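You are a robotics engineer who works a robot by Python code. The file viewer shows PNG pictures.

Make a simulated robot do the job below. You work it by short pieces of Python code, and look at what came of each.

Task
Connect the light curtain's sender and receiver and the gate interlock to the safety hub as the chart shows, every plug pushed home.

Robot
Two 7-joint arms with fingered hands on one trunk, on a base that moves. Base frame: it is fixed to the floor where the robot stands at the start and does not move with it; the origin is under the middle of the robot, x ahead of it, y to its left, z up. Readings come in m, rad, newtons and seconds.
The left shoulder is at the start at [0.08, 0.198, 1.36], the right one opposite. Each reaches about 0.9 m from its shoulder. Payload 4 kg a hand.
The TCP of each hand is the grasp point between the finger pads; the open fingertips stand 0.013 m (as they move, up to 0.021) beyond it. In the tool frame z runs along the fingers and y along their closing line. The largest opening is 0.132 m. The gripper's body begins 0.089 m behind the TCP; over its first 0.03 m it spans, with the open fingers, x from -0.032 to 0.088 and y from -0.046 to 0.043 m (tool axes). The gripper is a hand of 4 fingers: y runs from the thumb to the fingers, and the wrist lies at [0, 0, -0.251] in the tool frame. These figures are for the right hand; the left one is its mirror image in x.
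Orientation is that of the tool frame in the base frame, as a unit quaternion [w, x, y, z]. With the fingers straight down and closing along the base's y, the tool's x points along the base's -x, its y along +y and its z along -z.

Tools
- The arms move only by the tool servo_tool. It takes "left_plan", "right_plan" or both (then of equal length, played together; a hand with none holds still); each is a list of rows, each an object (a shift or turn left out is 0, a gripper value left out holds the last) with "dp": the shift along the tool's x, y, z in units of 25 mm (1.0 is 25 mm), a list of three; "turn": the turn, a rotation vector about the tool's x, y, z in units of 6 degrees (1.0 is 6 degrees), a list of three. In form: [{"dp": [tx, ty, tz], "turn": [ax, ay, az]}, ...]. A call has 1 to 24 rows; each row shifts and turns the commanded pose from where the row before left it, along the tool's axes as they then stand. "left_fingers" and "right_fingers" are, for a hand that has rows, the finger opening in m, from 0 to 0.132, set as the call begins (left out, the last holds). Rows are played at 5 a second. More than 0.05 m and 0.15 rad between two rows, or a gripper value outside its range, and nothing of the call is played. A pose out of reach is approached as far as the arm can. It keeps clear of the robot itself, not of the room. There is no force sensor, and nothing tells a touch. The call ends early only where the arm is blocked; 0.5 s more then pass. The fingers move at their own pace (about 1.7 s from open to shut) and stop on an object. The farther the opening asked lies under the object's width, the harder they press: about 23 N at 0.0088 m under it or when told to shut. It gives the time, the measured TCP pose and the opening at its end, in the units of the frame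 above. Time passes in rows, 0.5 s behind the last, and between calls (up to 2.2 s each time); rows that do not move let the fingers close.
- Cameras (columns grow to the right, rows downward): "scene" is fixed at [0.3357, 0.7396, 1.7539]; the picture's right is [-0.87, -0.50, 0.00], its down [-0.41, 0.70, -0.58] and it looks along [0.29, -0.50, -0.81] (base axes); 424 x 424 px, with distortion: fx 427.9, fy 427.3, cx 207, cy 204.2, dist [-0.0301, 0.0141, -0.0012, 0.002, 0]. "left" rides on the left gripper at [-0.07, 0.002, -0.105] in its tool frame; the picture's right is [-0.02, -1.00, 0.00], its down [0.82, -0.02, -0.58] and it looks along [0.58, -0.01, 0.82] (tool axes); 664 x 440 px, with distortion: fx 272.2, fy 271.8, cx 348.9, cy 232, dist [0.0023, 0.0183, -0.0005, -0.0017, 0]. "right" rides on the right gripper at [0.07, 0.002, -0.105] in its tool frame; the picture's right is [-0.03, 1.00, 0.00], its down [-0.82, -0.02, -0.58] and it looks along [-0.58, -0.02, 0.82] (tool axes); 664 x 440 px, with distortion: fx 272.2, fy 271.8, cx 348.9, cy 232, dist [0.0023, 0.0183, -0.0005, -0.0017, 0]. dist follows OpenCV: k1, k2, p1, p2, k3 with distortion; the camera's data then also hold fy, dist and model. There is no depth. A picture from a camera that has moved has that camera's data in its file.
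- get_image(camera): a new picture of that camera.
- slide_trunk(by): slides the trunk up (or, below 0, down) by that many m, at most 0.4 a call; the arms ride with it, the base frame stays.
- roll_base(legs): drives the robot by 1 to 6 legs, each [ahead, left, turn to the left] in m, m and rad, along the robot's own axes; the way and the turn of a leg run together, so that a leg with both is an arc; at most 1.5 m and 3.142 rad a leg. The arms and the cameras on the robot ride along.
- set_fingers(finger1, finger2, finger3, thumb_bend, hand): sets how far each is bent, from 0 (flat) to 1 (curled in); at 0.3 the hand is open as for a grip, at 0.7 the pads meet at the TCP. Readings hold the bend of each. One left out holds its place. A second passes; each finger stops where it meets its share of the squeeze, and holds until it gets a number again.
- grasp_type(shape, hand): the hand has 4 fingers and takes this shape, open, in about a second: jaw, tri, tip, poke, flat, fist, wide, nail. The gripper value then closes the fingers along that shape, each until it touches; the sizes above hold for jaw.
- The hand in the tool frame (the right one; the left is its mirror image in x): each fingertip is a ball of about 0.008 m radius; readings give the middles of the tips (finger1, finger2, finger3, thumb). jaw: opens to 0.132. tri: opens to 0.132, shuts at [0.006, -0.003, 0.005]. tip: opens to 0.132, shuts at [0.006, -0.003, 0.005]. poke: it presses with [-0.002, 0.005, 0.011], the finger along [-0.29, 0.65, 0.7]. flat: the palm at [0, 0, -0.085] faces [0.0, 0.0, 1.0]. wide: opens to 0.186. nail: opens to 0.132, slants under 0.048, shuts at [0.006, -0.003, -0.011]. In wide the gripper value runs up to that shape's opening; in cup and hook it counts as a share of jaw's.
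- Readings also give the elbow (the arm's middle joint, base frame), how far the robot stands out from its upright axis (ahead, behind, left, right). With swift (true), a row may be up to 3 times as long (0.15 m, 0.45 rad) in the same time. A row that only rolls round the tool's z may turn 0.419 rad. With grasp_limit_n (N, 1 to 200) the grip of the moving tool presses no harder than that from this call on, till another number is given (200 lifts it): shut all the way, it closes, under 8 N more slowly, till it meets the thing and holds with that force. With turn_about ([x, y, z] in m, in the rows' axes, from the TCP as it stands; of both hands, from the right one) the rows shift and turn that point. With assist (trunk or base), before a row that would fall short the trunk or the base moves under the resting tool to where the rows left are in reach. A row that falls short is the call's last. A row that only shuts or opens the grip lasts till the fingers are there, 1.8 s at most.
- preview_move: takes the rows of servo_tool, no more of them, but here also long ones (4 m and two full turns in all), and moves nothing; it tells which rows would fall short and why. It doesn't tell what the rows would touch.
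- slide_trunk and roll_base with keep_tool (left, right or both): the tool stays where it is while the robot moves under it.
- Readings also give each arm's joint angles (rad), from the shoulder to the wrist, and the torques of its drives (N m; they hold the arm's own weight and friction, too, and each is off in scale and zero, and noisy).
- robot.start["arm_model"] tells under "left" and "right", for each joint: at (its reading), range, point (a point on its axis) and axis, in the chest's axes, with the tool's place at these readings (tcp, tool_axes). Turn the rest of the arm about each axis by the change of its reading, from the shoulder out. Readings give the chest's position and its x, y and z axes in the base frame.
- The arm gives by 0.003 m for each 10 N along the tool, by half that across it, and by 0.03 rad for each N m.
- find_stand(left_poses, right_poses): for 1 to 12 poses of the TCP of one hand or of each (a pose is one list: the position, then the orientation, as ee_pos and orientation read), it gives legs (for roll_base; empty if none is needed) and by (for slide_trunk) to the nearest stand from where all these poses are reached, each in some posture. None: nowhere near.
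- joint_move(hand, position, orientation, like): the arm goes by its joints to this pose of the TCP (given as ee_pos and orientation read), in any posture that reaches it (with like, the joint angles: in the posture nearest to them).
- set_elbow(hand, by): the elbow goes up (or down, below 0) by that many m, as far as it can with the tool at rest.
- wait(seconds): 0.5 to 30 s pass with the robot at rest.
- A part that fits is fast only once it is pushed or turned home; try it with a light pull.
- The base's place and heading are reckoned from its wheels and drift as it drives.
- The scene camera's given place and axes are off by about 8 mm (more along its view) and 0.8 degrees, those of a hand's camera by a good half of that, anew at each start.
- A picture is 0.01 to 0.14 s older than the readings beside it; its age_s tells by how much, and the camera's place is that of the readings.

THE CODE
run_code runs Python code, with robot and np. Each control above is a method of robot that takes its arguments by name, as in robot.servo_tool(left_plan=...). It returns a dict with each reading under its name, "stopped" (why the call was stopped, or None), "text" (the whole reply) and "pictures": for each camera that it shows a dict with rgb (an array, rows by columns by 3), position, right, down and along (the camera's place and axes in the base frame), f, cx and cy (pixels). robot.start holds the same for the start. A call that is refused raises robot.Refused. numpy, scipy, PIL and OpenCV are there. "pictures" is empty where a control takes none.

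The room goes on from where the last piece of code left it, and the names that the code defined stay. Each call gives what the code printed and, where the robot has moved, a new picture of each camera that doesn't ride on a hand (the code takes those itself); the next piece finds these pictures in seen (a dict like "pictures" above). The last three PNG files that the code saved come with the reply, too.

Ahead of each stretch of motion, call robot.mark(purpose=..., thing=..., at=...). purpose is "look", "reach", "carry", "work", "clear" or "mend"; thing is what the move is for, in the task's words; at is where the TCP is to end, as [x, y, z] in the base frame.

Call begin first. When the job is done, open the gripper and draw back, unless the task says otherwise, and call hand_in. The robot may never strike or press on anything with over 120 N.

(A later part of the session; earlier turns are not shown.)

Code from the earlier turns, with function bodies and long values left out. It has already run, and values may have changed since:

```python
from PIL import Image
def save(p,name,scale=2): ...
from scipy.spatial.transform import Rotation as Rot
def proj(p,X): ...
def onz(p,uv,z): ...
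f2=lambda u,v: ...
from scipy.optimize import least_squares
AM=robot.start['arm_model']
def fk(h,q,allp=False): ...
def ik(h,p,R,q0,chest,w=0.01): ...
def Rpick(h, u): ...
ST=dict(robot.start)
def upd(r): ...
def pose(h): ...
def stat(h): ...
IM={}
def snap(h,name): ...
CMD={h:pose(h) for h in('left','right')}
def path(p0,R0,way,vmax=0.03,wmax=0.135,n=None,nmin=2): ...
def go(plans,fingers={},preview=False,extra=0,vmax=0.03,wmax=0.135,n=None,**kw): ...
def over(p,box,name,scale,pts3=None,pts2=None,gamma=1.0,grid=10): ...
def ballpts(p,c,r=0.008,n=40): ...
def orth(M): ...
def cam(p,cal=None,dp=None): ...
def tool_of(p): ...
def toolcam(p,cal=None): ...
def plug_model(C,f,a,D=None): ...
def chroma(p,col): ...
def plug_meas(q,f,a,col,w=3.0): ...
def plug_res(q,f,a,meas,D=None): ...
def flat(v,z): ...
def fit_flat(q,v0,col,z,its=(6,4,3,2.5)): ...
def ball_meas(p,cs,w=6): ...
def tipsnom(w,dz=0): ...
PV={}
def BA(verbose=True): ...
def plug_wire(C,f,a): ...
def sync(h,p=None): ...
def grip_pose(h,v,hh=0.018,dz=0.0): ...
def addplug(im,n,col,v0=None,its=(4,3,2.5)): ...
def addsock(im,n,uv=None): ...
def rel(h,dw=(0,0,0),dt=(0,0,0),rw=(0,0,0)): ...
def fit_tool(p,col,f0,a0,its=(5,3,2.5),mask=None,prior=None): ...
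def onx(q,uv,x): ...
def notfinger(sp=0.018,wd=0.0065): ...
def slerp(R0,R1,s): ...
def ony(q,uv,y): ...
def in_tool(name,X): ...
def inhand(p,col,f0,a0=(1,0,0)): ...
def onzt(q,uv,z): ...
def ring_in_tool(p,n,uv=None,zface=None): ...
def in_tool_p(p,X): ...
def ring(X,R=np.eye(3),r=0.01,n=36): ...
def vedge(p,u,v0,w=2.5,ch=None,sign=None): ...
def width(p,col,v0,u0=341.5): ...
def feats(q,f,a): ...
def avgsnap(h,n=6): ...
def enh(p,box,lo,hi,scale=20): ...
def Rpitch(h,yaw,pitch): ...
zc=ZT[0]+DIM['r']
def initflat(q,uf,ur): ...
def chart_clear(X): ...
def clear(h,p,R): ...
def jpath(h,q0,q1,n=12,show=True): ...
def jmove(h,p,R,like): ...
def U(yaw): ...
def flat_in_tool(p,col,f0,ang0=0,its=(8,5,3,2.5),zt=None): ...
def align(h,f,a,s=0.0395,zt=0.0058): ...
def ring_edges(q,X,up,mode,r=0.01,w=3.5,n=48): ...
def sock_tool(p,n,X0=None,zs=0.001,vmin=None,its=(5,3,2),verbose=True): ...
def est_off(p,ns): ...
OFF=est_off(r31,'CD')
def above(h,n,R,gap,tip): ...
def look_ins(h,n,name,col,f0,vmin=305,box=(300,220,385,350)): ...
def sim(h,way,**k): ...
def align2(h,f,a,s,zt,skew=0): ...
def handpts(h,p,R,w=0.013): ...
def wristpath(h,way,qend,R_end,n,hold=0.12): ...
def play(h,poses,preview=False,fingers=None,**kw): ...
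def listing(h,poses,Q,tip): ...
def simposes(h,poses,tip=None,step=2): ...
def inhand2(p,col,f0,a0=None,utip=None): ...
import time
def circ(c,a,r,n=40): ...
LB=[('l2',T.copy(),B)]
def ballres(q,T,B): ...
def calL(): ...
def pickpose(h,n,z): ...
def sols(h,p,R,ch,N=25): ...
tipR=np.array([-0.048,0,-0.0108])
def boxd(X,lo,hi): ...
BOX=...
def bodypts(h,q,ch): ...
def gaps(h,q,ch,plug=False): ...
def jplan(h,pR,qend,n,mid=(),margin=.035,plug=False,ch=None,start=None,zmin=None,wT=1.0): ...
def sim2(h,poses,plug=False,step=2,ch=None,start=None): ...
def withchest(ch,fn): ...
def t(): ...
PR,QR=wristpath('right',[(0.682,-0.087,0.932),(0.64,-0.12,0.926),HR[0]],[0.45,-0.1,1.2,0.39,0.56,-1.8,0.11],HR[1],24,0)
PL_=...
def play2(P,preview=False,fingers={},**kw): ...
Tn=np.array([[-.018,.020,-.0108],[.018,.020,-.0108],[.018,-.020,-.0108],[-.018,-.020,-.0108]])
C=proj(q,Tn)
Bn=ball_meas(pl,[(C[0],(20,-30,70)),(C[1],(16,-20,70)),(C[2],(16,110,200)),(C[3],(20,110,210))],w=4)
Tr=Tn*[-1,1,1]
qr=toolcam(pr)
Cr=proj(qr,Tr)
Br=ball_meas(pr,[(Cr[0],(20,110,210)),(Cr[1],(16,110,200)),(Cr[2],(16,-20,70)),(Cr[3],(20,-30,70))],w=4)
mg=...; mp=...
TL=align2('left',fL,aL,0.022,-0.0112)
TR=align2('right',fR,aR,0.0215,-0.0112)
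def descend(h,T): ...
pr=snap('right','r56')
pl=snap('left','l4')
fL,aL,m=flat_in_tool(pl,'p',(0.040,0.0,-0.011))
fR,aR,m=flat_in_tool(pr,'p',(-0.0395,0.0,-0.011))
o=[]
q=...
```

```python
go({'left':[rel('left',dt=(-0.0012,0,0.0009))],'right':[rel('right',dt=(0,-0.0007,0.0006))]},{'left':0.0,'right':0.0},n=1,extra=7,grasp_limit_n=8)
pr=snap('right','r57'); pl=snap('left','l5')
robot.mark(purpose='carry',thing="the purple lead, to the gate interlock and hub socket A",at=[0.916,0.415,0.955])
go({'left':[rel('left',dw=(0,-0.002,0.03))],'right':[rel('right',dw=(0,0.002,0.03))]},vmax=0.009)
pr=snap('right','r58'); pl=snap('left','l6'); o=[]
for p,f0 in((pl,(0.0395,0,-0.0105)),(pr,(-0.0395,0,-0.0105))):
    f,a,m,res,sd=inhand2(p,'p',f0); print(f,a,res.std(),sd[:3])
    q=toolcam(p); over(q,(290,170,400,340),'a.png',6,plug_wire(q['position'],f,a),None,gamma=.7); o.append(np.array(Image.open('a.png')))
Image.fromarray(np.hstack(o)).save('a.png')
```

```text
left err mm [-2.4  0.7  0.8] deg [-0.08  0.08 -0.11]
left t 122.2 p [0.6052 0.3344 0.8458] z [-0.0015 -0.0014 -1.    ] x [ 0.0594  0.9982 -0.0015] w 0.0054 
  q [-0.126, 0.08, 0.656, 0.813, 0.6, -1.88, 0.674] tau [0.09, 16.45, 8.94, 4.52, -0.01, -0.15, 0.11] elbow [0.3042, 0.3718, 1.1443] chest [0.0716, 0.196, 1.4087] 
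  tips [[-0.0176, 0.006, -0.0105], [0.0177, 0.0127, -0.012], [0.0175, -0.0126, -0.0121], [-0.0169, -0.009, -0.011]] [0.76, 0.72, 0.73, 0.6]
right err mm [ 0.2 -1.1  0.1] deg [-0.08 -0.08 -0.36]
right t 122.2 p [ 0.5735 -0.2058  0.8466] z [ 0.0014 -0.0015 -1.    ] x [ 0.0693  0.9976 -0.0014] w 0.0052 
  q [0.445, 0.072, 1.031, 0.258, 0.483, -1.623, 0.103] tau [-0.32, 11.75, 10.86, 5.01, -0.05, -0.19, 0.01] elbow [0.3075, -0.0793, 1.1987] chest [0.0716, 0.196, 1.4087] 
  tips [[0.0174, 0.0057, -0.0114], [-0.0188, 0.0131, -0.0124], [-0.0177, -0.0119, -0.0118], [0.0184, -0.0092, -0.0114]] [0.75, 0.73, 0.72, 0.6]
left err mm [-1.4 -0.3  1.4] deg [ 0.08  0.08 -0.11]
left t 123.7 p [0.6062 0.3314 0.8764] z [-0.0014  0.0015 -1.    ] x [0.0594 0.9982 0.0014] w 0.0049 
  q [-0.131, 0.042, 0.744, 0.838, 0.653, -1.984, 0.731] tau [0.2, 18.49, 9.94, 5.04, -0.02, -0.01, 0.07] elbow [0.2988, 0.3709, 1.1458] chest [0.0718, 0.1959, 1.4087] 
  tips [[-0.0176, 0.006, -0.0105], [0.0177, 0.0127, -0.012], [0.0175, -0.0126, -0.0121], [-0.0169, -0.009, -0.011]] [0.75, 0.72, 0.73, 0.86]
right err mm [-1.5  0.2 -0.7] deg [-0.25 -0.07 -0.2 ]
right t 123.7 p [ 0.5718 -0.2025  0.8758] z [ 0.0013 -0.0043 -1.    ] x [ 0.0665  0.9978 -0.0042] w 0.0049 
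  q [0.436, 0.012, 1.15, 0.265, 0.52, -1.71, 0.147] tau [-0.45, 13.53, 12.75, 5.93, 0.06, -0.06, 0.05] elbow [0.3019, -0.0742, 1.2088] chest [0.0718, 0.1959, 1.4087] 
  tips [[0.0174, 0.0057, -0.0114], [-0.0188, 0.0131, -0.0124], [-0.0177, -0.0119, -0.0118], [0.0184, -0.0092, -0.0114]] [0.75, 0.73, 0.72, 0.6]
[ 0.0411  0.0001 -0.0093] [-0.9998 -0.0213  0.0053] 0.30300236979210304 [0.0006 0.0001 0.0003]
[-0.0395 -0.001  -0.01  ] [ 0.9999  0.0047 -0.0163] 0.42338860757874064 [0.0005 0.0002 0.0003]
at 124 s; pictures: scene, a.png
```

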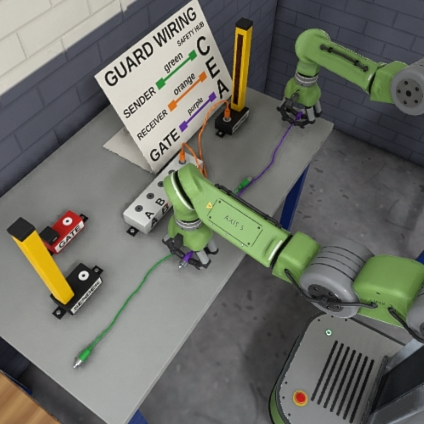

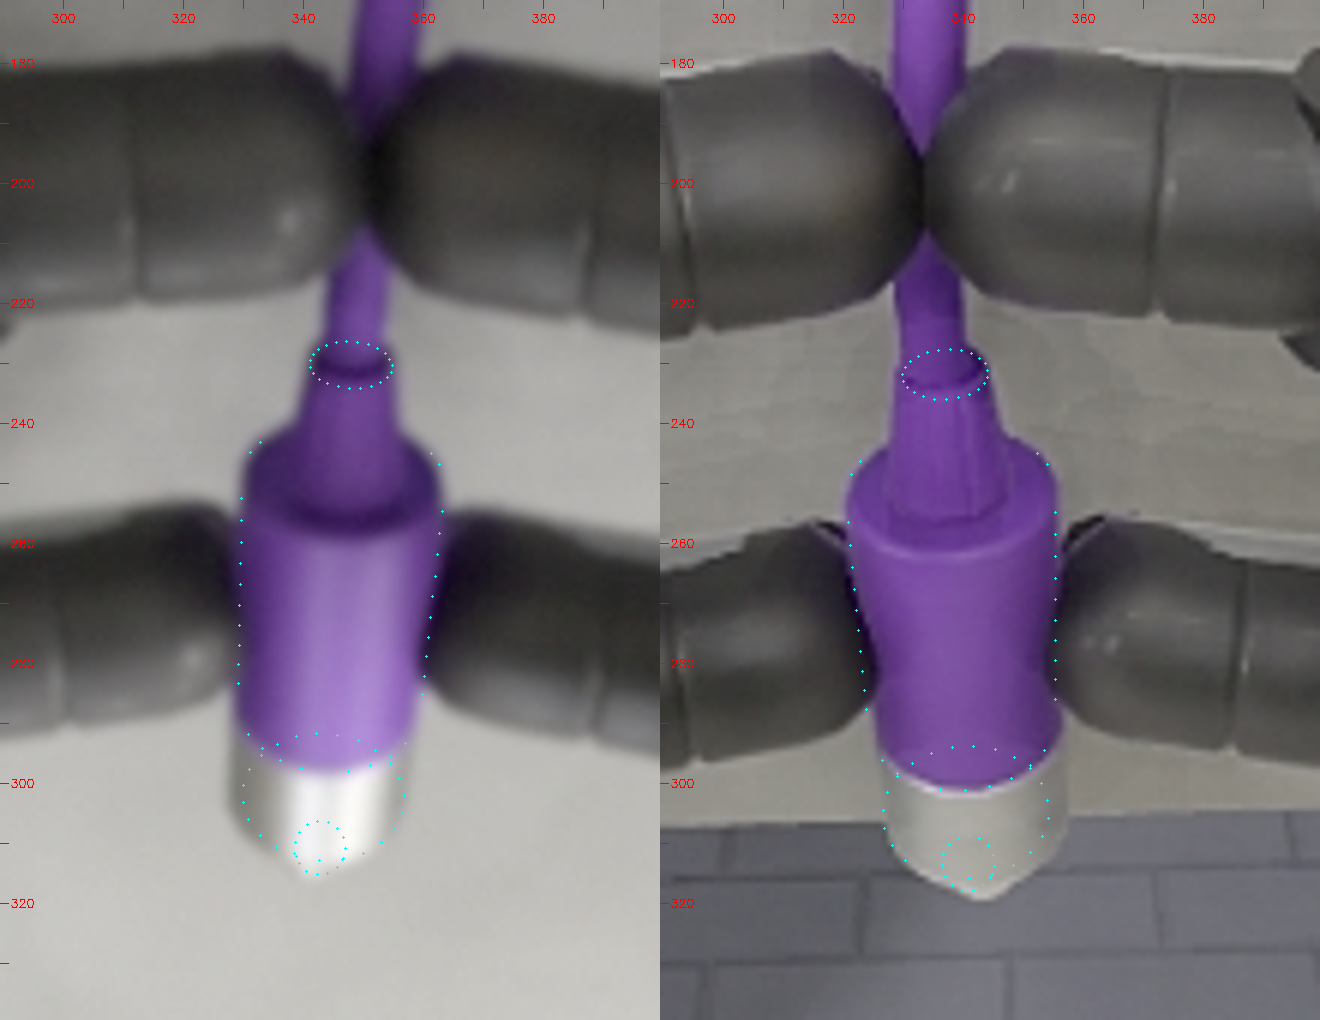

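```python
chest=np.array(ST['chest position']); DZ=0.15
tipL=np.array([0.0492,0.0002,-0.0105])
RG=Rpitch('left',np.radians(20),np.radians(2.5)); print(RG[:,2],RG[:,0])
GL=above('left','gate',RG,0.03+DZ,tipL); print(GL[0])
sols('left',GL[0],RG,chest,6); sols('left',GL[0]-[0,0,.052],RG,chest,6)
PLg,QLg=wristpath('left',[(0.68,0.35,1.0),(0.80,0.385,1.08),GL[0]],[-0.1,0.4,0.5,0.5,0.4,0.5,0.9],RG,24,0.0)
QL_=sim2('left',PLg,plug=True)
WR=(np.array([0.665,0.115,0.995+DZ]),Rpick('right',U(np.radians(-115))))
PRg=path(*CMD['right'],[((0.59,-0.07,1.0),slerp(CMD['right'][1],WR[1],.4)),WR],n=24) if 0 else path(*CMD['right'],[WR],n=24)
QR_=sim2('right',PRg,plug=True,step=3)
ex=lambda h,P:P[0]+P[1]@np.array([-.022 if h=='left' else .022,0,-.011])
print([round(float(np.linalg.norm(ex('left',a)-ex('right',b))),3) for a,b in zip([CMD['left']]+PLg,[CMD['right']]+PRg)])
```

```text
[ 0.9388  0.3417 -0.0436] [-0.041  -0.0149 -0.999 ]
[0.9177 0.4147 1.1186]
left [-0.12  0.55  0.23  0.78  1.49  0.54 -0.18] j3pt [ 0.165  0.186 -0.143] elbow [0.38 0.37 1.17]
left [-0.12  0.62  0.33  0.31  0.95  0.61  0.4 ] j3pt [ 0.176  0.185 -0.136] elbow [0.4  0.36 1.2 ]
left [-0.12  0.63  0.24  0.44 -1.82 -0.59 -2.52] j3pt [ 0.177  0.185 -0.135] elbow [0.4  0.36 1.19]
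[0.617 0.334 0.9  ] z [ 0.08 -0.1  -0.99] x [-0.05  0.99 -0.1 ] [-0.08 -0.02  0.81  0.91  0.74 -1.96  0.78] j3x 0.075 table 0.048 0.11 
[0.634 0.338 0.936] z [ 0.23 -0.22 -0.95] x [-0.19  0.95 -0.26] [ 0.   -0.12  0.88  1.03  0.82 -1.88  0.84] j3x 0.058 table 0.078 0.13 
[0.654 0.343 0.968] z [ 0.39 -0.29 -0.87] x [-0.28  0.87 -0.41] [ 0.06 -0.2   0.91  1.14  0.85 -1.74  0.88] j3x 0.045 table 0.102 0.12 
[0.677 0.349 0.997] z [ 0.55 -0.31 -0.78] x [-0.34  0.77 -0.55] [ 0.09 -0.25  0.9   1.23  0.84 -1.56  0.91] j3x 0.037 hub 0.117 0.11 
[0.704 0.357 1.022] z [ 0.69 -0.3  -0.66] x [-0.35  0.66 -0.67] [ 0.11 -0.26  0.86  1.28  0.8  -1.34  0.92] j3x 0.035 hub 0.125 0.11 
[0.736 0.366 1.046] z [ 0.8  -0.26 -0.54] x [-0.34  0.54 -0.77] [ 0.1  -0.23  0.82  1.29  0.73 -1.11  0.95] j3x 0.040 postS 0.113 0.10 
[0.771 0.377 1.066] z [ 0.89 -0.19 -0.41] x [-0.3   0.43 -0.85] [ 0.08 -0.17  0.76  1.25  0.63 -0.87  1.01] j3x 0.050 postS 0.096 0.10 
[0.804 0.386 1.082] z [ 0.95 -0.1  -0.3 ] x [-0.25  0.33 -0.91] [ 0.05 -0.1   0.71  1.18  0.45 -0.63  1.13] j3x 0.062 postS 0.086 0.09 
[0.835 0.394 1.095] z [ 0.98 -0.   -0.2 ] x [-0.19  0.22 -0.96] [ 0.    0.01  0.64  1.09  0.12 -0.42  1.44] j3x 0.080 postS 0.083 0.09 
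[0.866 0.402 1.106] z [ 0.99  0.12 -0.12] x [-0.13  0.13 -0.98] [-0.04  0.21  0.4   1.1  -0.47 -0.36  2.07] j3x 0.114 postS 0.083 0.09 
[0.898 0.41  1.115] z [ 0.97  0.25 -0.07] x [-0.08  0.04 -1.  ] [-0.09  0.47  0.12  1.07 -1.04 -0.44  2.77] j3x 0.154 postS 0.089 0.09 
[0.918 0.415 1.119] z [ 0.94  0.34 -0.04] x [-0.04 -0.01 -1.  ] [-0.11  0.72 -0.21  1.13 -1.16 -0.54  3.  ] j3x 0.188 postS 0.094 0.04 ERR
[ 0.583 -0.17   0.904] z [ 0.  0. -1.] x [0.1  0.99 0.  ] [ 0.37 -0.04  1.27  0.26  0.56 -1.79  0.29] j3x 0.072 table 0.055 0.02 
[ 0.595 -0.128  0.939] z [ 0.  0. -1.] x [0.15 0.99 0.  ] [ 0.28 -0.08  1.4   0.23  0.6  -1.88  0.47] j3x 0.065 postR 0.070 0.02 
[ 0.607 -0.086  0.975] z [ 0.  0. -1.] x [0.2  0.98 0.  ] [ 0.18 -0.08  1.5   0.19  0.64 -1.96  0.66] j3x 0.065 oR 0.065 0.02 
[ 0.619 -0.044  1.011] z [ 0.  0. -1.] x [0.25 0.97 0.  ] [ 0.09 -0.03  1.57  0.12  0.68 -2.04  0.84] j3x 0.073 oR 0.075 0.02 
[ 0.631 -0.002  1.046] z [ 0.  0. -1.] x [0.29 0.96 0.  ] [-0.    0.06  1.6   0.05  0.72 -2.11  1.02] j3x 0.088 oR 0.087 0.02 
[0.643 0.041 1.082] z [ 0.  0. -1.] x [0.34 0.94 0.  ] [-0.09  0.18  1.56  0.03  0.79 -2.22  1.22] j3x 0.108 oE 0.102 0.02 
[0.656 0.083 1.118] z [ 0.  0. -1.] x [0.39 0.92 0.  ] [-0.17  0.32  1.48  0.03  0.86 -2.33  1.42] j3x 0.131 oE 0.128 0.02 
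[0.665 0.115 1.145] z [ 0.  0. -1.] x [0.42 0.91 0.  ] [-0.22  0.46  1.38  0.03  0.91 -2.4   1.57] j3x 0.151 oE 0.154 0.01 
[0.491, 0.486, 0.477, 0.467, 0.457, 0.448, 0.439, 0.431, 0.423, 0.415, 0.409, 0.403, 0.398, 0.394, 0.39, 0.386, 0.382, 0.378, 0.374, 0.371, 0.368, 0.365, 0.364, 0.363, 0.362]
at 124 s; pictures: none, as the robot has not moved
```

```python
AMX={h:(np.array([np.array(a)/np.linalg.norm(a) for a in AM[h]['axis']]),np.array(AM[h]['point']),np.array(AM[h]['at']),np.array(AM[h]['tcp']),fk(h,AM[h]['at'])[1]) for h in('left','right')}
def fkv(h,Q):
    A,P0,at,tcp,T=AMX[h]; N=len(Q); R=np.tile(np.eye(3),(N,1,1)); t=np.zeros((N,3)); P=[];W=[]
    for i in range(7):
        P.append(R@P0[i]+t); W.append(R@A[i]); Ri=Rot.from_rotvec(np.outer(Q[:,i]-at[i],A[i])).as_matrix()
        t=np.einsum('nij,nj->ni',R,P0[i]-Ri@P0[i])+t; R=R@Ri
    return R@tcp+t,R@T,np.stack(P,1),np.stack(W,1)
def nullv(p,P,W):
    J=np.concatenate([np.cross(W,p[:,None]-P)*3,W],2).transpose(0,2,1)
    return np.stack([(-1)**i*np.linalg.det(np.delete(J,i,2)) for i in range(7)],1)
HP={h:(np.array([a for a,r in handpts(h,np.zeros(3),np.eye(3))]),np.array([r for a,r in handpts(h,np.zeros(3),np.eye(3))])) for h in('left','right')}
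for h in HP: HP[h][1][-3:]=[.044,.037,.05]
def gapsv(h,p,R,P,plug):
    L,r=HP[h]
    if plug: L=np.vstack([L,tipR if h=='right' else tipL]); r=np.r_[r,.003]
    X=p[:,None]+np.einsum('nij,kj->nki',R,L); X=np.concatenate([X]+[(P[:,3]+(P[:,5]-P[:,3])*t)[:,None] for t in(0,.35,.7)],1); r=np.r_[r,.05,.05,.05]
    G=[(boxd(X,np.array(lo),np.array(hi))-r).min(1) for lo,hi in BOX.values()]
    G.append((np.hypot(np.maximum(0.812+0.058*X[...,1]+0.2*(X[...,2]-.851)-X[...,0],0),np.maximum(X[...,1]-.18,0))-r).min(1))
    return np.array(G).T
def nplan(h,pR,qend,n,mid=(),margin=.04,plug=False,ch=None,start=None,wT=1.0,wn=6,lin=0):
    ch=np.array(ST['chest position']) if ch is None else ch
    p0,R0=CMD[h] if start is None else start[:2]; qs=np.array(ST[h+'_joint angles']) if start is None else start[2]
    q0,_=ik(h,p0,R0,qs,ch,0.003); q1,e=ik(h,np.array(pR[0]),pR[1],np.array(qend),ch,0.02); q1,e=ik(h,np.array(pR[0]),pR[1],q1,ch,0.001)
    lo,hi=np.array(AM[h]['range']).T; K=4
    Qf=lambda a,S:q0+np.outer(S,q1+a[:7]-q0)+sum(np.outer(np.sin(k*np.pi*S),a[7*k:7*k+7]) for k in range(1,K+1))
    S=np.linspace(0,1,25); p,R,P,W=fkv(h,np.array([q0,q1])); g=gapsv(h,p+ch,R,P+ch,plug)
    gm=np.minimum(margin,np.minimum(g[0]+.2*S[:,None],g[1]+.2*(1-S[:,None]))-.001); ms=np.array([m[0] for m in mid])
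    def f(a):
        Q=Qf(a,S); p,R,P,W=fkv(h,Q); nv=nullv(p,P,W); nv/=np.sqrt((nv**2).sum(1,keepdims=True)+1e-5); dQ=np.gradient(Q,axis=0)
        res=[np.diff(Q,axis=0).ravel()*.5,np.diff(Q,2,axis=0).ravel()*4,wn*(nv*dQ).sum(1),100*(p[-1]+ch-pR[0]),30*Rot.from_matrix(R[-1]@pR[1].T).as_rotvec()]
        res.append(40*np.minimum(0,gapsv(h,p+ch,R,P+ch,plug)-gm).ravel())
        res.append(40*np.minimum(0,P[:,2,0]+np.interp(Q[:,0],[-.3,0],[.04,.015]))); res.append((3*np.minimum(0,np.minimum(Q-lo,hi-Q)-.06))[2:].ravel())
        res.append(wT*6*np.diff(p,axis=0).ravel()); res.append(wT*40*np.diff(p,2,axis=0).ravel())
        if len(mid): res.append(((fkv(h,Qf(a,ms))[0]+ch-np.array([m[1] for m in mid]))*np.array([np.ones(3)*m[2] for m in mid])).ravel())
        return np.concatenate(res)
    a=least_squares(f,np.zeros(7*K+7),max_nfev=60).x
    D=np.linspace(0,1,300); QD=Qf(a,D); PP,RRR,_,_=fkv(h,QD); RRR=Rot.from_matrix(RRR)
    ds=np.maximum(np.linalg.norm(np.diff(PP,axis=0),axis=1)/.035,np.maximum((RRR[1:]*RRR[:-1].inv()).magnitude()/.135,np.abs(np.diff(QD,axis=0)).max(1)/.15)); c=np.r_[0,np.cumsum(ds)]
    w=np.ones(n); w[0]=w[-1]=.45; w[1]=w[-2]=.85; T=np.interp(np.cumsum(w)/w.sum()*c[-1],c,D); Q=Qf(a,T); p,R,_,_=fkv(h,Q)
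    out=[(a_+ch,b_) for a_,b_ in zip(p,R)]; out[-1]=(np.array(pR[0],float),pR[1]); print('rows needed %.1f'%(c[-1]+1.4),'planned end',Q[-1].round(2)); return out,Q
t0=time.time()
PLg,QLg=nplan('left',GL,[-0.12,0.62,0.33,0.31,0.95,0.61,0.4],24,mid=[(.25,(.65,.345,.98),5)],plug=True); print(time.time()-t0)
print(QLg[1::4].round(2)); QL_=sim2('left',PLg,plug=True)
```

```text
rows needed 21.4 planned end [-0.12  0.53  0.28  0.74  1.47  0.54 -0.16]
1.8741397857666016
[[-0.06  0.02  0.76  0.9   0.74 -1.92  0.61]
 [ 0.13 -0.06  0.75  1.07  0.99 -1.65  0.31]
 [ 0.23 -0.06  0.63  1.12  1.2  -1.21  0.07]
 [ 0.18  0.02  0.49  1.08  1.37 -0.69 -0.11]
 [ 0.05  0.16  0.39  1.01  1.44 -0.16 -0.17]
 [-0.08  0.42  0.3   0.82  1.47  0.37 -0.16]]
[0.626 0.335 0.895] z [ 0.09 -0.12 -0.99] x [ 0.08  0.99 -0.12] [-0.06  0.02  0.76  0.9   0.74 -1.92  0.61] j3x 0.082 table 0.042 0.10 
[0.655 0.341 0.927] z [ 0.25 -0.29 -0.92] x [ 0.12  0.96 -0.27] [ 0.05 -0.03  0.77  1.    0.87 -1.81  0.45] j3x 0.074 hub 0.067 0.12 
[0.682 0.346 0.954] z [ 0.41 -0.41 -0.81] x [ 0.14  0.91 -0.39] [ 0.13 -0.06  0.75  1.08  0.99 -1.65  0.31] j3x 0.069 hub 0.078 0.12 
[0.709 0.352 0.978] z [ 0.57 -0.49 -0.66] x [ 0.14  0.85 -0.51] [ 0.2  -0.07  0.69  1.11  1.1  -1.44  0.18] j3x 0.067 hub 0.084 0.12 
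[0.737 0.359 0.999] z [ 0.71 -0.51 -0.49] x [ 0.13  0.78 -0.61] [ 0.23 -0.05  0.63  1.12  1.2  -1.21  0.07] j3x 0.070 hub 0.087 0.12 
[0.767 0.367 1.019] z [ 0.83 -0.46 -0.32] x [ 0.11  0.69 -0.71] [ 0.22 -0.02  0.55  1.11  1.3  -0.96 -0.04] j3x 0.075 hub 0.097 0.12 
[0.796 0.375 1.037] z [ 0.91 -0.37 -0.19] x [ 0.08  0.6  -0.8 ] [ 0.18  0.02  0.48  1.09  1.37 -0.69 -0.11] j3x 0.083 postS 0.091 0.11 
[0.824 0.383 1.054] z [ 0.97 -0.24 -0.09] x [ 0.04  0.49 -0.87] [ 0.12  0.08  0.43  1.06  1.41 -0.43 -0.15] j3x 0.092 postS 0.085 0.11 
[0.85 0.39 1.07] z [ 1.   -0.09 -0.04] x [-0.    0.37 -0.93] [ 0.05  0.16  0.38  1.01  1.43 -0.16 -0.16] j3x 0.106 postS 0.083 0.11 
[0.877 0.4   1.087] z [ 1.    0.07 -0.01] x [-0.03  0.23 -0.97] [-0.02  0.27  0.35  0.93  1.44  0.1  -0.15] j3x 0.123 postS 0.084 0.11 
[0.903 0.409 1.105] z [ 0.97  0.23 -0.02] x [-0.04  0.08 -1.  ] [-0.08  0.41  0.32  0.81  1.46  0.37 -0.15] j3x 0.146 postS 0.090 0.11 
[0.918 0.415 1.119] z [ 0.94  0.34 -0.04] x [-0.04 -0.01 -1.  ] [-0.12  0.53  0.29  0.72  1.47  0.54 -0.15] j3x 0.162 postS 0.098 0.05
at 124 s; pictures: none, as the robot has not moved
```

```python
print([round(float(np.linalg.norm(ex('left',a)-ex('right',b))),3) for a,b in zip(PLg,PRg)])
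play2({'right':PRg,'left':PLg},preview=True)
play2({'right':PRg,'left':PLg})
pr=snap('right','r59'); pl=snap('left','l7'); save(pr,'a.png'); save(pl,'b.png')
```

```text
[0.487, 0.479, 0.47, 0.462, 0.453, 0.444, 0.436, 0.428, 0.42, 0.413, 0.407, 0.402, 0.396, 0.391, 0.386, 0.381, 0.377, 0.373, 0.37, 0.368, 0.367, 0.366, 0.364, 0.362]
every row is in reach
left fingertips at the last pose, as now bent (base frame): [[0.905, 0.417, 1.137], [0.9, 0.423, 1.101], [0.909, 0.398, 1.101], [0.91, 0.403, 1.137]]
right fingertips at the last pose, as now bent (base frame): [[0.678, 0.128, 1.157], [0.669, 0.093, 1.158], [0.646, 0.104, 1.158], [0.665, 0.134, 1.157]]
stopped None []
right err mm [ 3.7 -1.2  1.2] deg [-0.1  -0.06 -0.  ]
right t 131.9 p [0.6687 0.1138 1.1462] z [ 0.0011 -0.0017 -1.    ] x [ 0.4227  0.9063 -0.0011] w 0.0049 
  q [-0.225, 0.464, 1.396, 0.019, 0.902, -2.393, 1.56] tau [-0.24, 16.63, 12.65, 6.07, 0.1, -0.01, 0.04] elbow [0.366, 0.0478, 1.3412] chest [0.0736, 0.1976, 1.4095] 
  tips [[0.0174, 0.0057, -0.0114], [-0.0176, 0.0112, -0.0114], [-0.0177, -0.0119, -0.0118], [0.0184, -0.0092, -0.0114]] [0.75, 0.73, 0.72, 0.6]
left err mm [-2.  -1.6 -0.8] deg [-0.17  0.18 -0.05]
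left t 131.9 p [0.9157 0.4131 1.1178] z [ 0.9389  0.3408 -0.0476] x [-0.0442 -0.0178 -0.9989] w 0.0048 
  q [-0.119, 0.478, 0.37, 0.696, 1.475, 0.546, -0.164] tau [-0.35, 23.85, 10.55, 5.9, -0.73, -0.12, 0.04] elbow [0.3775, 0.3667, 1.1754] chest [0.0736, 0.1976, 1.4095] 
  tips [[-0.0176, 0.006, -0.0105], [0.0177, 0.0127, -0.012], [0.0175, -0.0126, -0.0121], [-0.0174, -0.0082, -0.0103]] [0.75, 0.72, 0.73, 0.86]
at 132 s; pictures: scene, a.png, b.png
```

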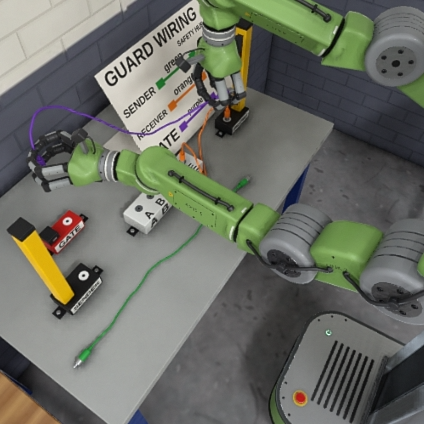

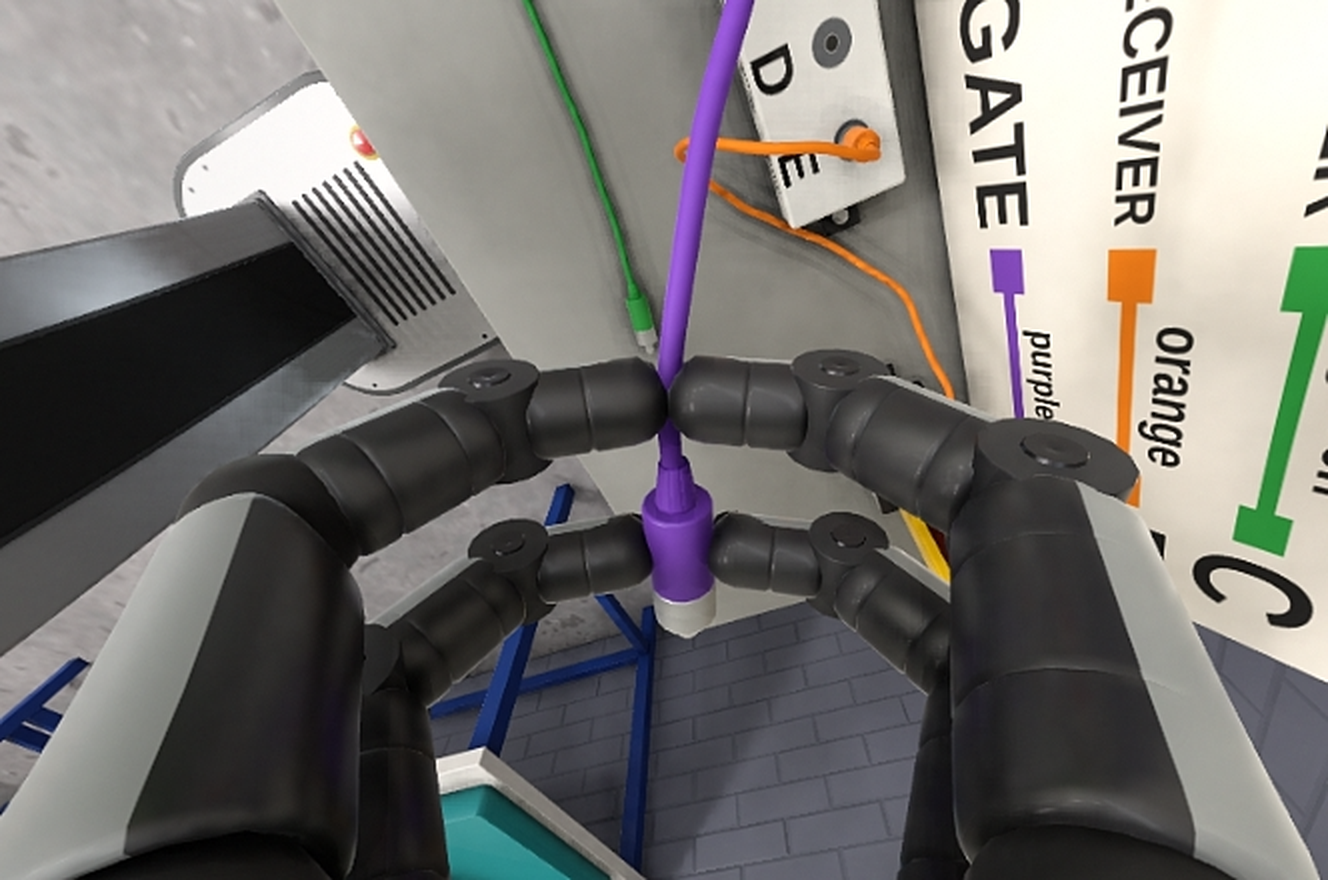

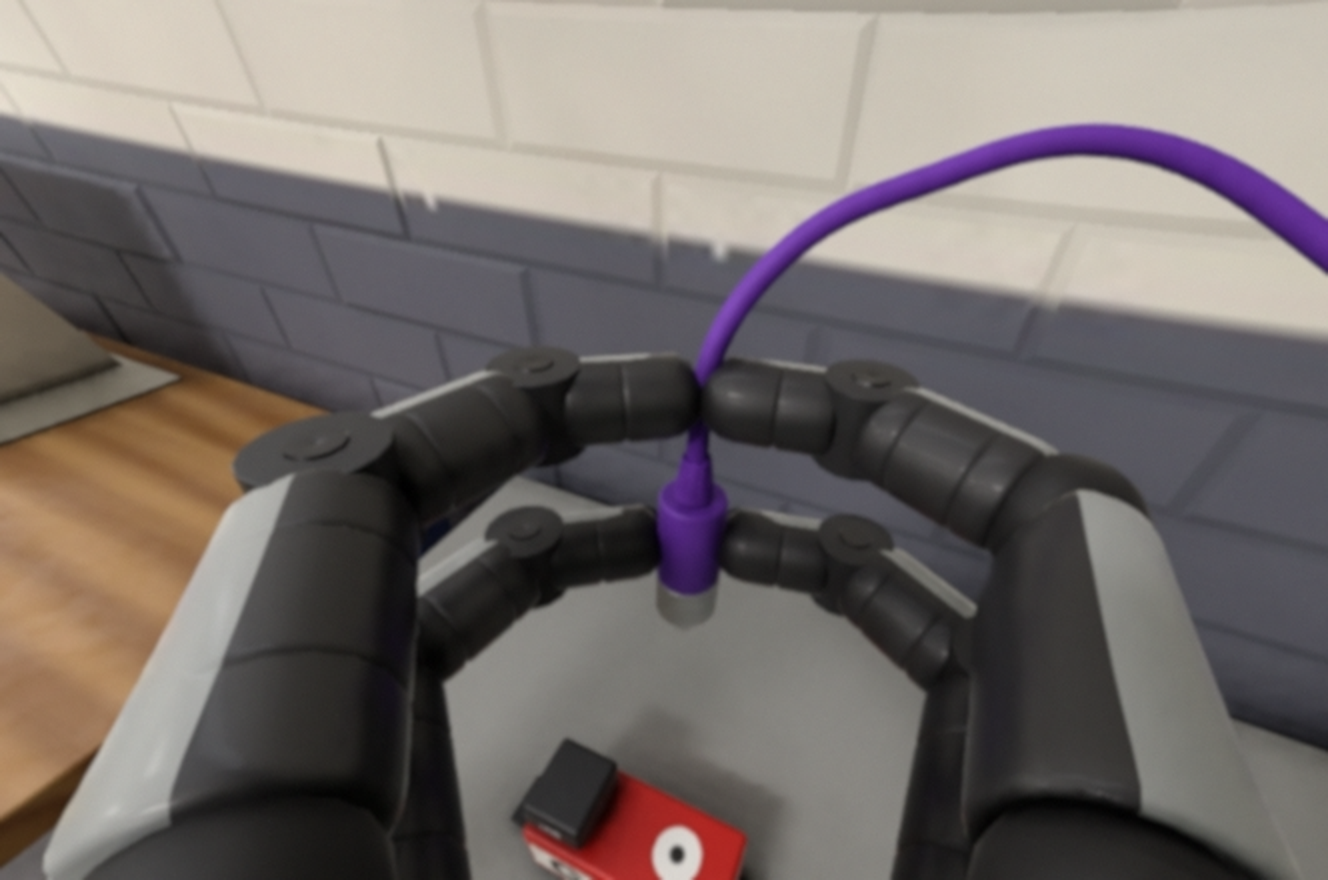

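```python
X=sock_tool(IM['l7'],'gate',its=(6,4,3))
v,m,res=fit_flat(cam(IM['r59']),PV['gR'],'g',zc,(8,5,3,2)); print('gR',v,m[2].sum(),res.std()); PV['gR']=v-[*OFF[:2],0]
robot.mark(purpose='carry',thing="purple lead's plug to the gate interlock",at=[0.917,0.414,0.96])
r=upd(robot.slide_trunk(by=-0.158)); print(r['stopped']); stat('left'); stat('right')
for h in('left','right'): CMD[h]=(CMD[h][0]-[0,0,0.158],CMD[h][1]); print(h,(pose(h)[0]-CMD[h][0])*1000)
pl=snap('left','l8'); pa=avgsnap('left',6); pl['rgb']=pa['rgb']; save(pl,'b.png'); q=toolcam(pl)
X=sock_tool(pl,'gate'); f,a,m,res,sd=inhand2(pl,'p',(0.040,0,-0.0105)); print(f,a,res.std()); print(inhand(pl,'p',(0.040,0,-0.0105),(-1,0,0))[:2])
over(q,(290,210,400,380),'a.png',6,plug_wire(q['position'],f,a),proj(q,X),gamma=.7)
```

```text
gate in tool [0.2271 0.0009 0.0024] n 41 med 0.25 vs map [ 0.7 -0.6  2.1]
gR [ 0.5997  0.046  -1.8041] 33 0.10962174856249664
None
left t 134.5 p [0.9175 0.4133 0.9608] z [ 0.9391  0.3408 -0.0449] x [-0.0414 -0.0173 -0.999 ] w 0.0048 
  q [-0.12, 0.489, 0.347, 0.709, 1.475, 0.546, -0.162] tau [-0.05, 25.66, 11.22, 5.95, -0.95, -0.27, 0.14] elbow [0.3761, 0.3675, 1.0177] chest [0.0733, 0.1961, 1.2535] 
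  tips [[-0.0176, 0.006, -0.0105], [0.0177, 0.0127, -0.012], [0.0175, -0.0126, -0.0121], [-0.0174, -0.0082, -0.0103]] [0.75, 0.72, 0.73, 0.86]
right t 134.5 p [0.6689 0.1156 0.9885] z [ 0.0011 -0.0017 -1.    ] x [ 0.4227  0.9063 -0.0011] w 0.0049 
  q [-0.225, 0.459, 1.382, 0.044, 0.911, -2.402, 1.567] tau [0.4, 17.38, 12.14, 6.45, -0.01, 0.1, -0.01] elbow [0.3726, 0.0485, 1.1832] chest [0.0733, 0.1961, 1.2535] 
  tips [[0.0174, 0.0057, -0.0114], [-0.0176, 0.0112, -0.0114], [-0.0177, -0.0119, -0.0118], [0.0184, -0.0092, -0.0114]] [0.75, 0.73, 0.72, 0.6]
left [-0.1694 -1.4201  0.2372]
right [3.9 0.6 1.5]
gate in tool [ 0.0693  0.0012 -0.0067] n 48 med 0.07 vs map [ 0.3 -0.6  2.2]
[ 0.0425  0.0003 -0.008 ] [-0.9989 -0.004   0.0467] 0.36752039091502536
(array([ 0.045 ,  0.0004, -0.0084]), array([-0.9789, -0.0075,  0.2041]))
at 135 s; pictures: scene, b.png, a.png
```

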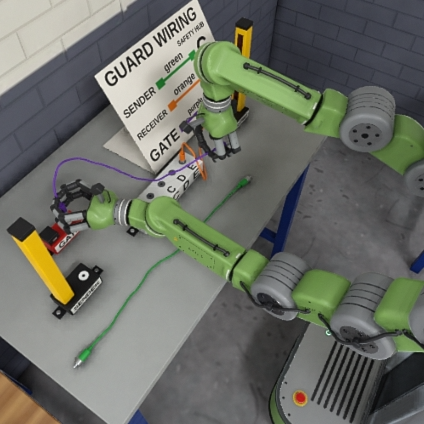

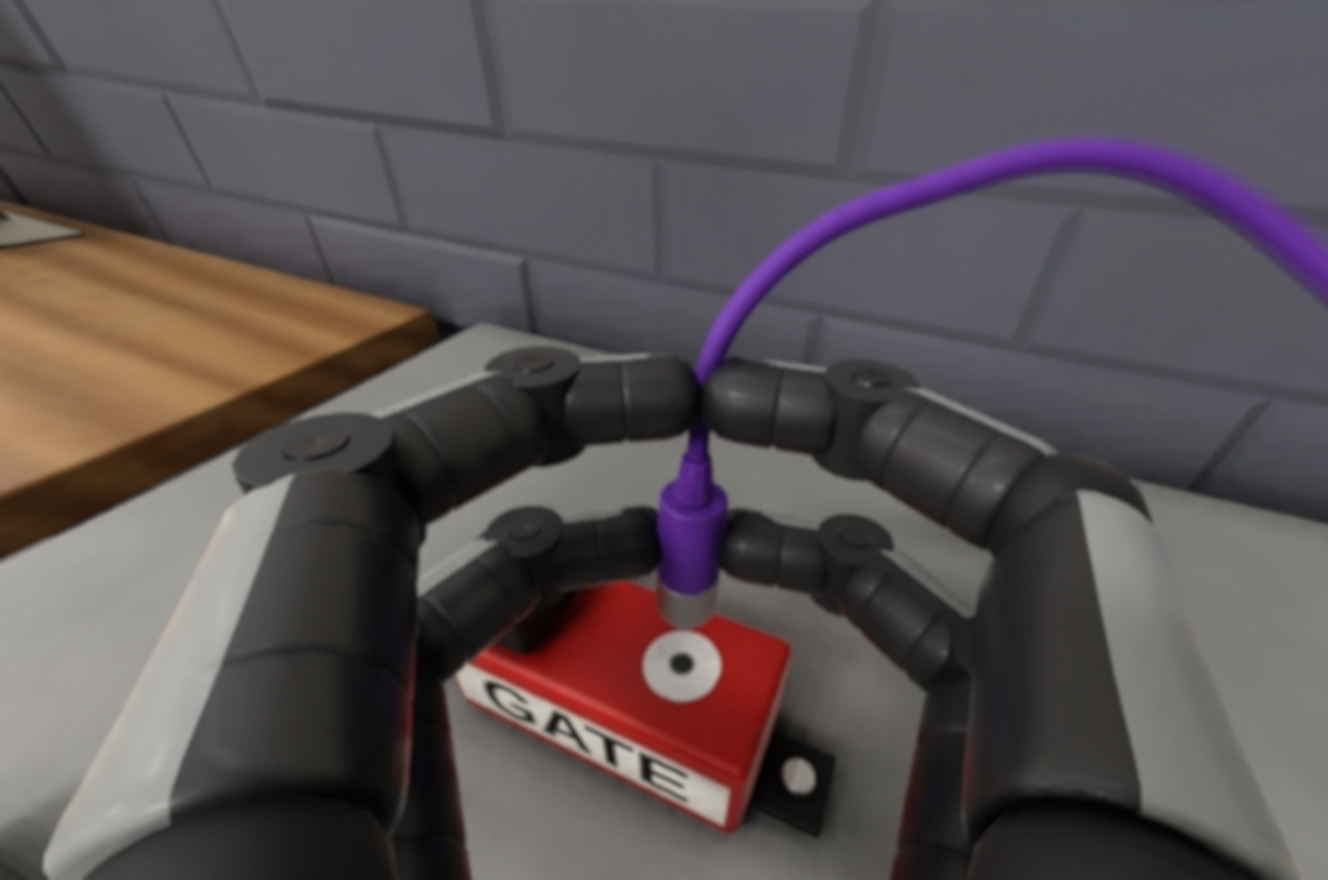

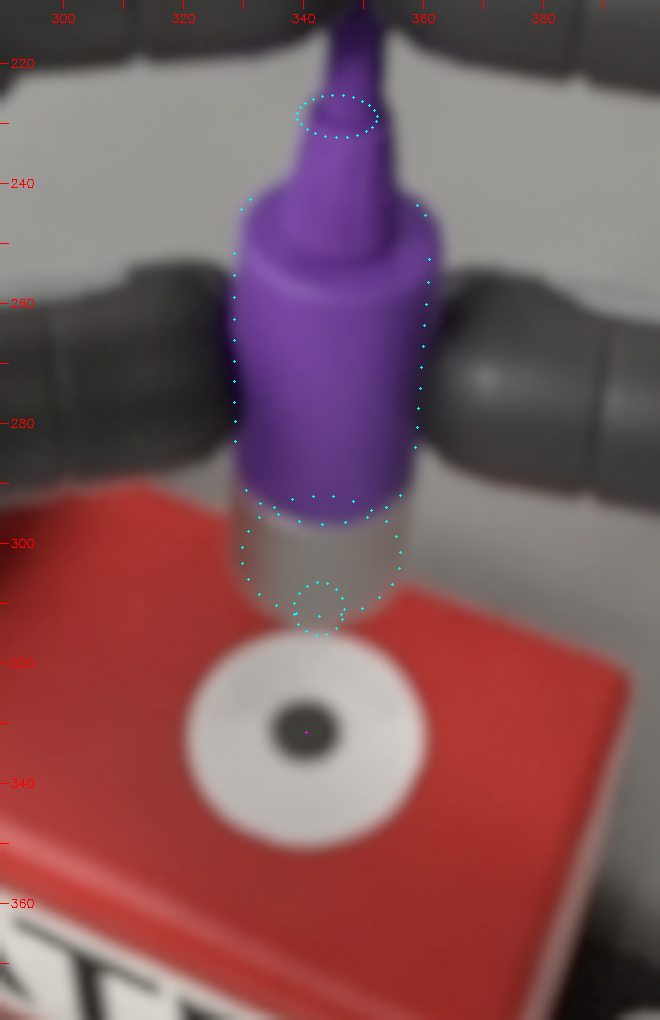

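```python
def lin(p,g=2.2):
    q=dict(p); a=(p['rgb']/255.)**g; q['rgb']=np.clip(a/a[200:380,280:410].max()*255,0,255).round().astype(np.uint8); return q
for g in(1,1.6,2.2):
    p=lin(IM['l8'],g); X=sock_tool(p,'gate',zs=0.01); X=sock_tool(p,'gate',zs=0.0002)
    p3=lin(IM['l3'],g); q=toolcam(p3); C=proj(q,Tn); B=ball_meas(p3,[(C[0],(20,-30,70)),(C[1],(16,-20,70)),(C[2],(16,110,200)),(C[3],(20,110,210))],w=4); print(g,[float((e.mean()*1000).round(2)) for e in ballres(q,Tn,B)])
```

```text
gate in tool [ 0.0691  0.0012 -0.0069] n 48 med 0.05 vs map [ 0.2 -0.6  2.4]
gate in tool [ 0.0711  0.0012 -0.0056] n 48 med 0.22 vs map [ 1.3 -0.2  0.4]
1 [-0.39, -0.21, -0.25, -0.24]
gate in tool [ 0.0712  0.0012 -0.0054] n 48 med 0.06 vs map [ 1.5 -0.1  0.2]
gate in tool [ 0.0714  0.0012 -0.0053] n 48 med 0.07 vs map [ 1.6 -0.1  0.1]
1.6 [-0.3, -0.07, -0.05, -0.08]
gate in tool [ 0.0728  0.0012 -0.0043] n 48 med 0.05 vs map [ 2.4  0.2 -1.4]
gate in tool [ 0.0718  0.0012 -0.005 ] n 48 med 0.12 vs map [ 1.8 -0.  -0.4]
2.2 [-0.24, 0.0, 0.07, 0.01]
at 135 s; pictures: none, as the robot has not moved
```

```python
q=cam(IM['l7']); S=onz(q,(338.5,427),0.89)
for z in(0.905,0.912): print(z,[(onz(q,f2(*uv),z)-S).round(4).tolist() for uv in((568,740),(617,766),(574,832),(525,805))])
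print('base',[(onz(q,f2(*uv),0.889)-S).round(4).tolist() for uv in((583,846),(617,790))])
tg=rel('left',dt=(0.0205,0.0008,0.0050))
robot.mark(purpose='carry',thing="purple lead's plug to the gate interlock",at=[float(x) for x in tg[0]])
go({'left':[tg]},n=4,grasp_limit_n=200)
def snapL(name):
    p=snap('left',name); p['rgb']=avgsnap('left',6)['rgb']; return p
pl=snapL('l9'); save(pl,'b.png'); q=toolcam(pl)
X=sock_tool(lin(pl,1.8),'gate',vmin=302)
def inhandL(p,col,f0=(0.0394,0.0003,-0.0105),zp=-0.0106,sz=.0003):
    pr=lambda f,a:[a[2]/.025,((f+a*((0.018-f[0])/a[0]))[2]-zp)/sz]
    return fit_tool(p,col,f0,(-1,0,0),mask=notfinger(wd=0.008),prior=pr)
f,a,m,res,sd=inhandL(pl,'p'); print(f,a,res.std(),'tip',f-a*.009)
over(q,(290,210,400,360),'a.png',7,plug_wire(q['position'],f,a),proj(q,X),gamma=.7)
```

```text
0.905 [[0.0219, 0.0691, 0.015], [0.0194, 0.0401, 0.015], [-0.0125, 0.0454, 0.015], [-0.0108, 0.0722, 0.015]]
0.912 [[0.0194, 0.0667, 0.022], [0.0169, 0.0384, 0.022], [-0.0142, 0.0436, 0.022], [-0.0126, 0.0697, 0.022]]
base [[-0.012, 0.0428, -0.001], [0.015, 0.0388, -0.001]]
left err mm [-0.3 -0.5  0.3] deg [-0.15  0.11 -0.03]
left t 135.9 p [0.9209 0.4164 0.9402] z [ 0.9389  0.341  -0.0463] x [-0.0429 -0.0176 -0.9989] w 0.0035 
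  q [-0.113, 0.567, 0.22, 0.691, 1.342, 0.541, -0.012] tau [0.16, 25.39, 10.8, 6.01, -0.84, -0.12, 0.07] elbow [0.3815, 0.365, 1.0214] chest [0.0737, 0.1961, 1.2534] 
  tips [[-0.0173, 0.0043, -0.0117], [0.0187, 0.0112, -0.0123], [0.0187, -0.012, -0.0117], [-0.0194, -0.0076, -0.0119]] [0.77, 0.73, 0.73, 0.87]
gate in tool [ 0.0523  0.0001 -0.0101] n 35 med 0.06 vs map [ 2.7  1.2 -0. ]
[ 0.0403  0.0006 -0.0099] [-0.9991 -0.0369 -0.0206] 0.41912469847603506 tip [ 0.0493  0.001  -0.0097]
at 136 s; pictures: scene, b.png, a.png
```

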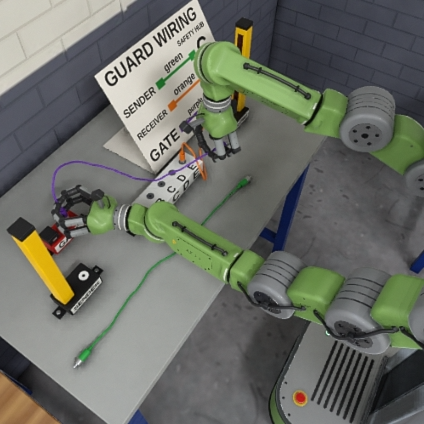

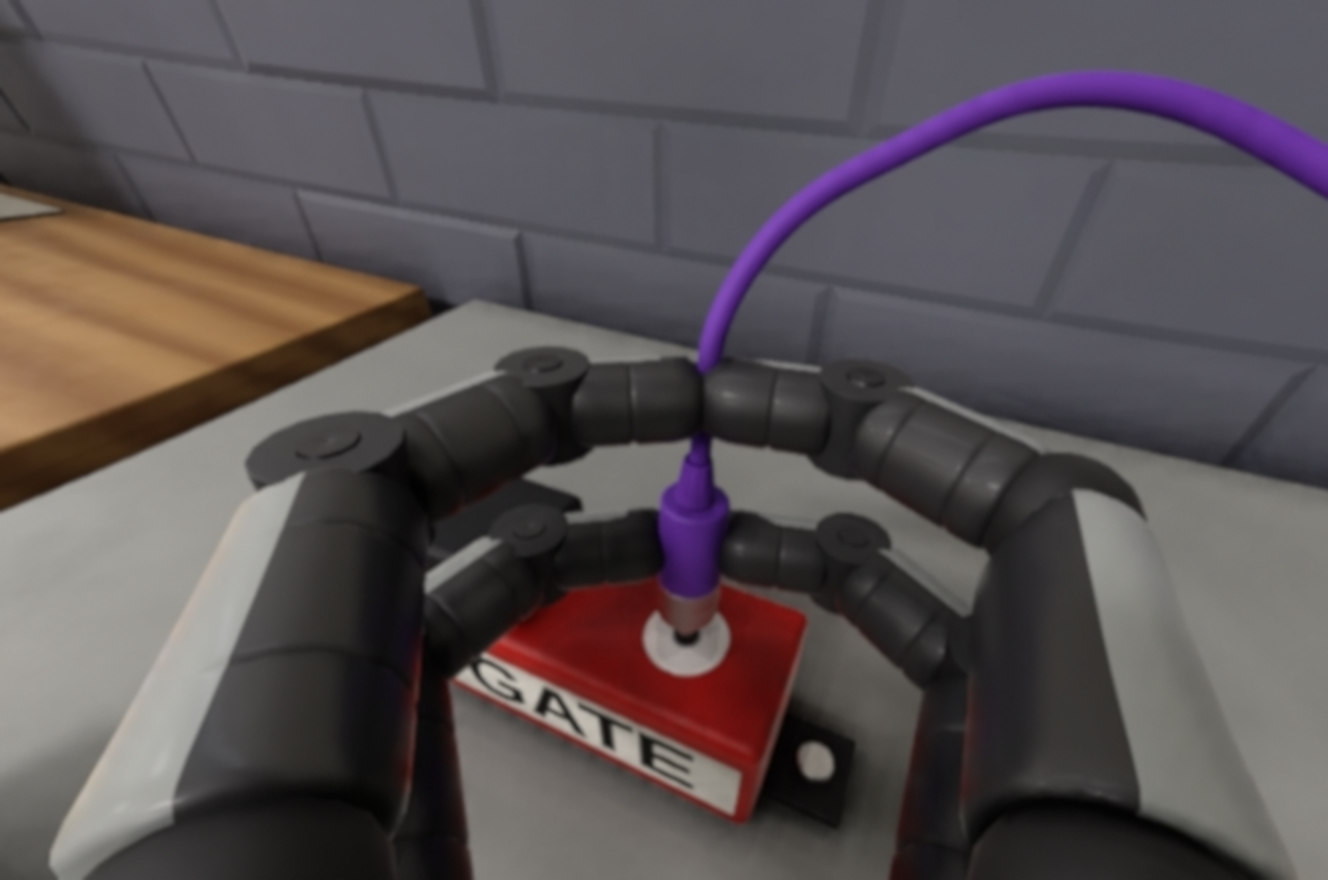

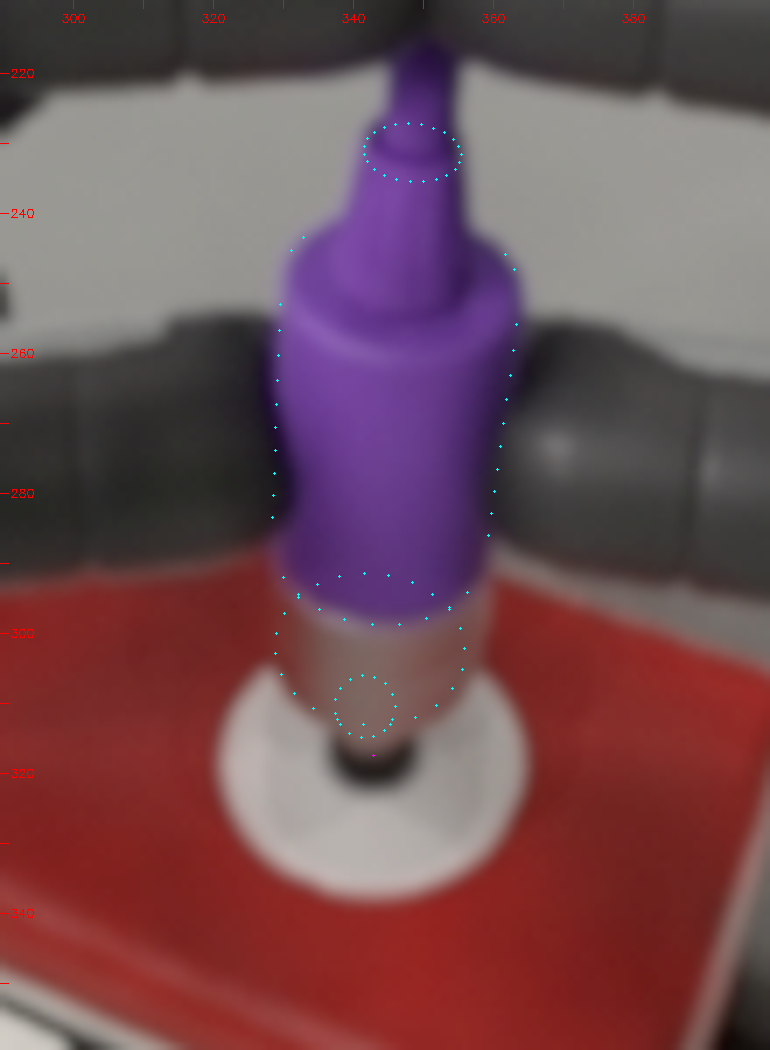

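```python
tg=rel('left',dw=(0,0,-0.021),dt=(0,-0.0001,0.0002))
robot.mark(purpose='work',thing="push the purple plug home in the gate interlock",at=[float(x) for x in tg[0]])
go({'left':[tg]},n=8)
pl=snapL('l10'); q=toolcam(pl); X=sock_tool(lin(pl,1.8),'gate',vmin=292)
f,a,m,res,sd=inhandL(pl,'p'); print(f,a,res.std())
over(q,(300,220,390,345),'a.png',8,None,proj(q,X),gamma=.7)
```

```text
left err mm [-0.3 -0.8  9.1] deg [-0.34 -0.25  0.05]
left t 137.8 p [0.9212 0.416  0.928 ] z [ 0.9387  0.3423 -0.0415] x [-0.0365 -0.0208 -0.9991] w 0.0022 
  q [-0.112, 0.646, 0.108, 0.661, 1.211, 0.55, 0.133] tau [0.99, 11.66, 4.17, 0.29, 1.41, -0.26, -0.04] elbow [0.3872, 0.3661, 1.0217] chest [0.0707, 0.1961, 1.2533] 
  tips [[-0.0176, 0.0052, -0.0113], [0.0187, 0.0112, -0.0123], [0.0187, -0.012, -0.0117], [-0.0192, -0.0073, -0.0107]] [0.76, 0.73, 0.73, 0.86]
gate in tool [ 0.0395  0.0005 -0.0119] n 35 med 0.10 vs map [ 2.9  0.6 -1.2]
[ 0.0395 -0.0009 -0.0101] [-0.9998  0.0144 -0.0153] 0.2319788274152261
at 138 s; pictures: scene, a.png
```

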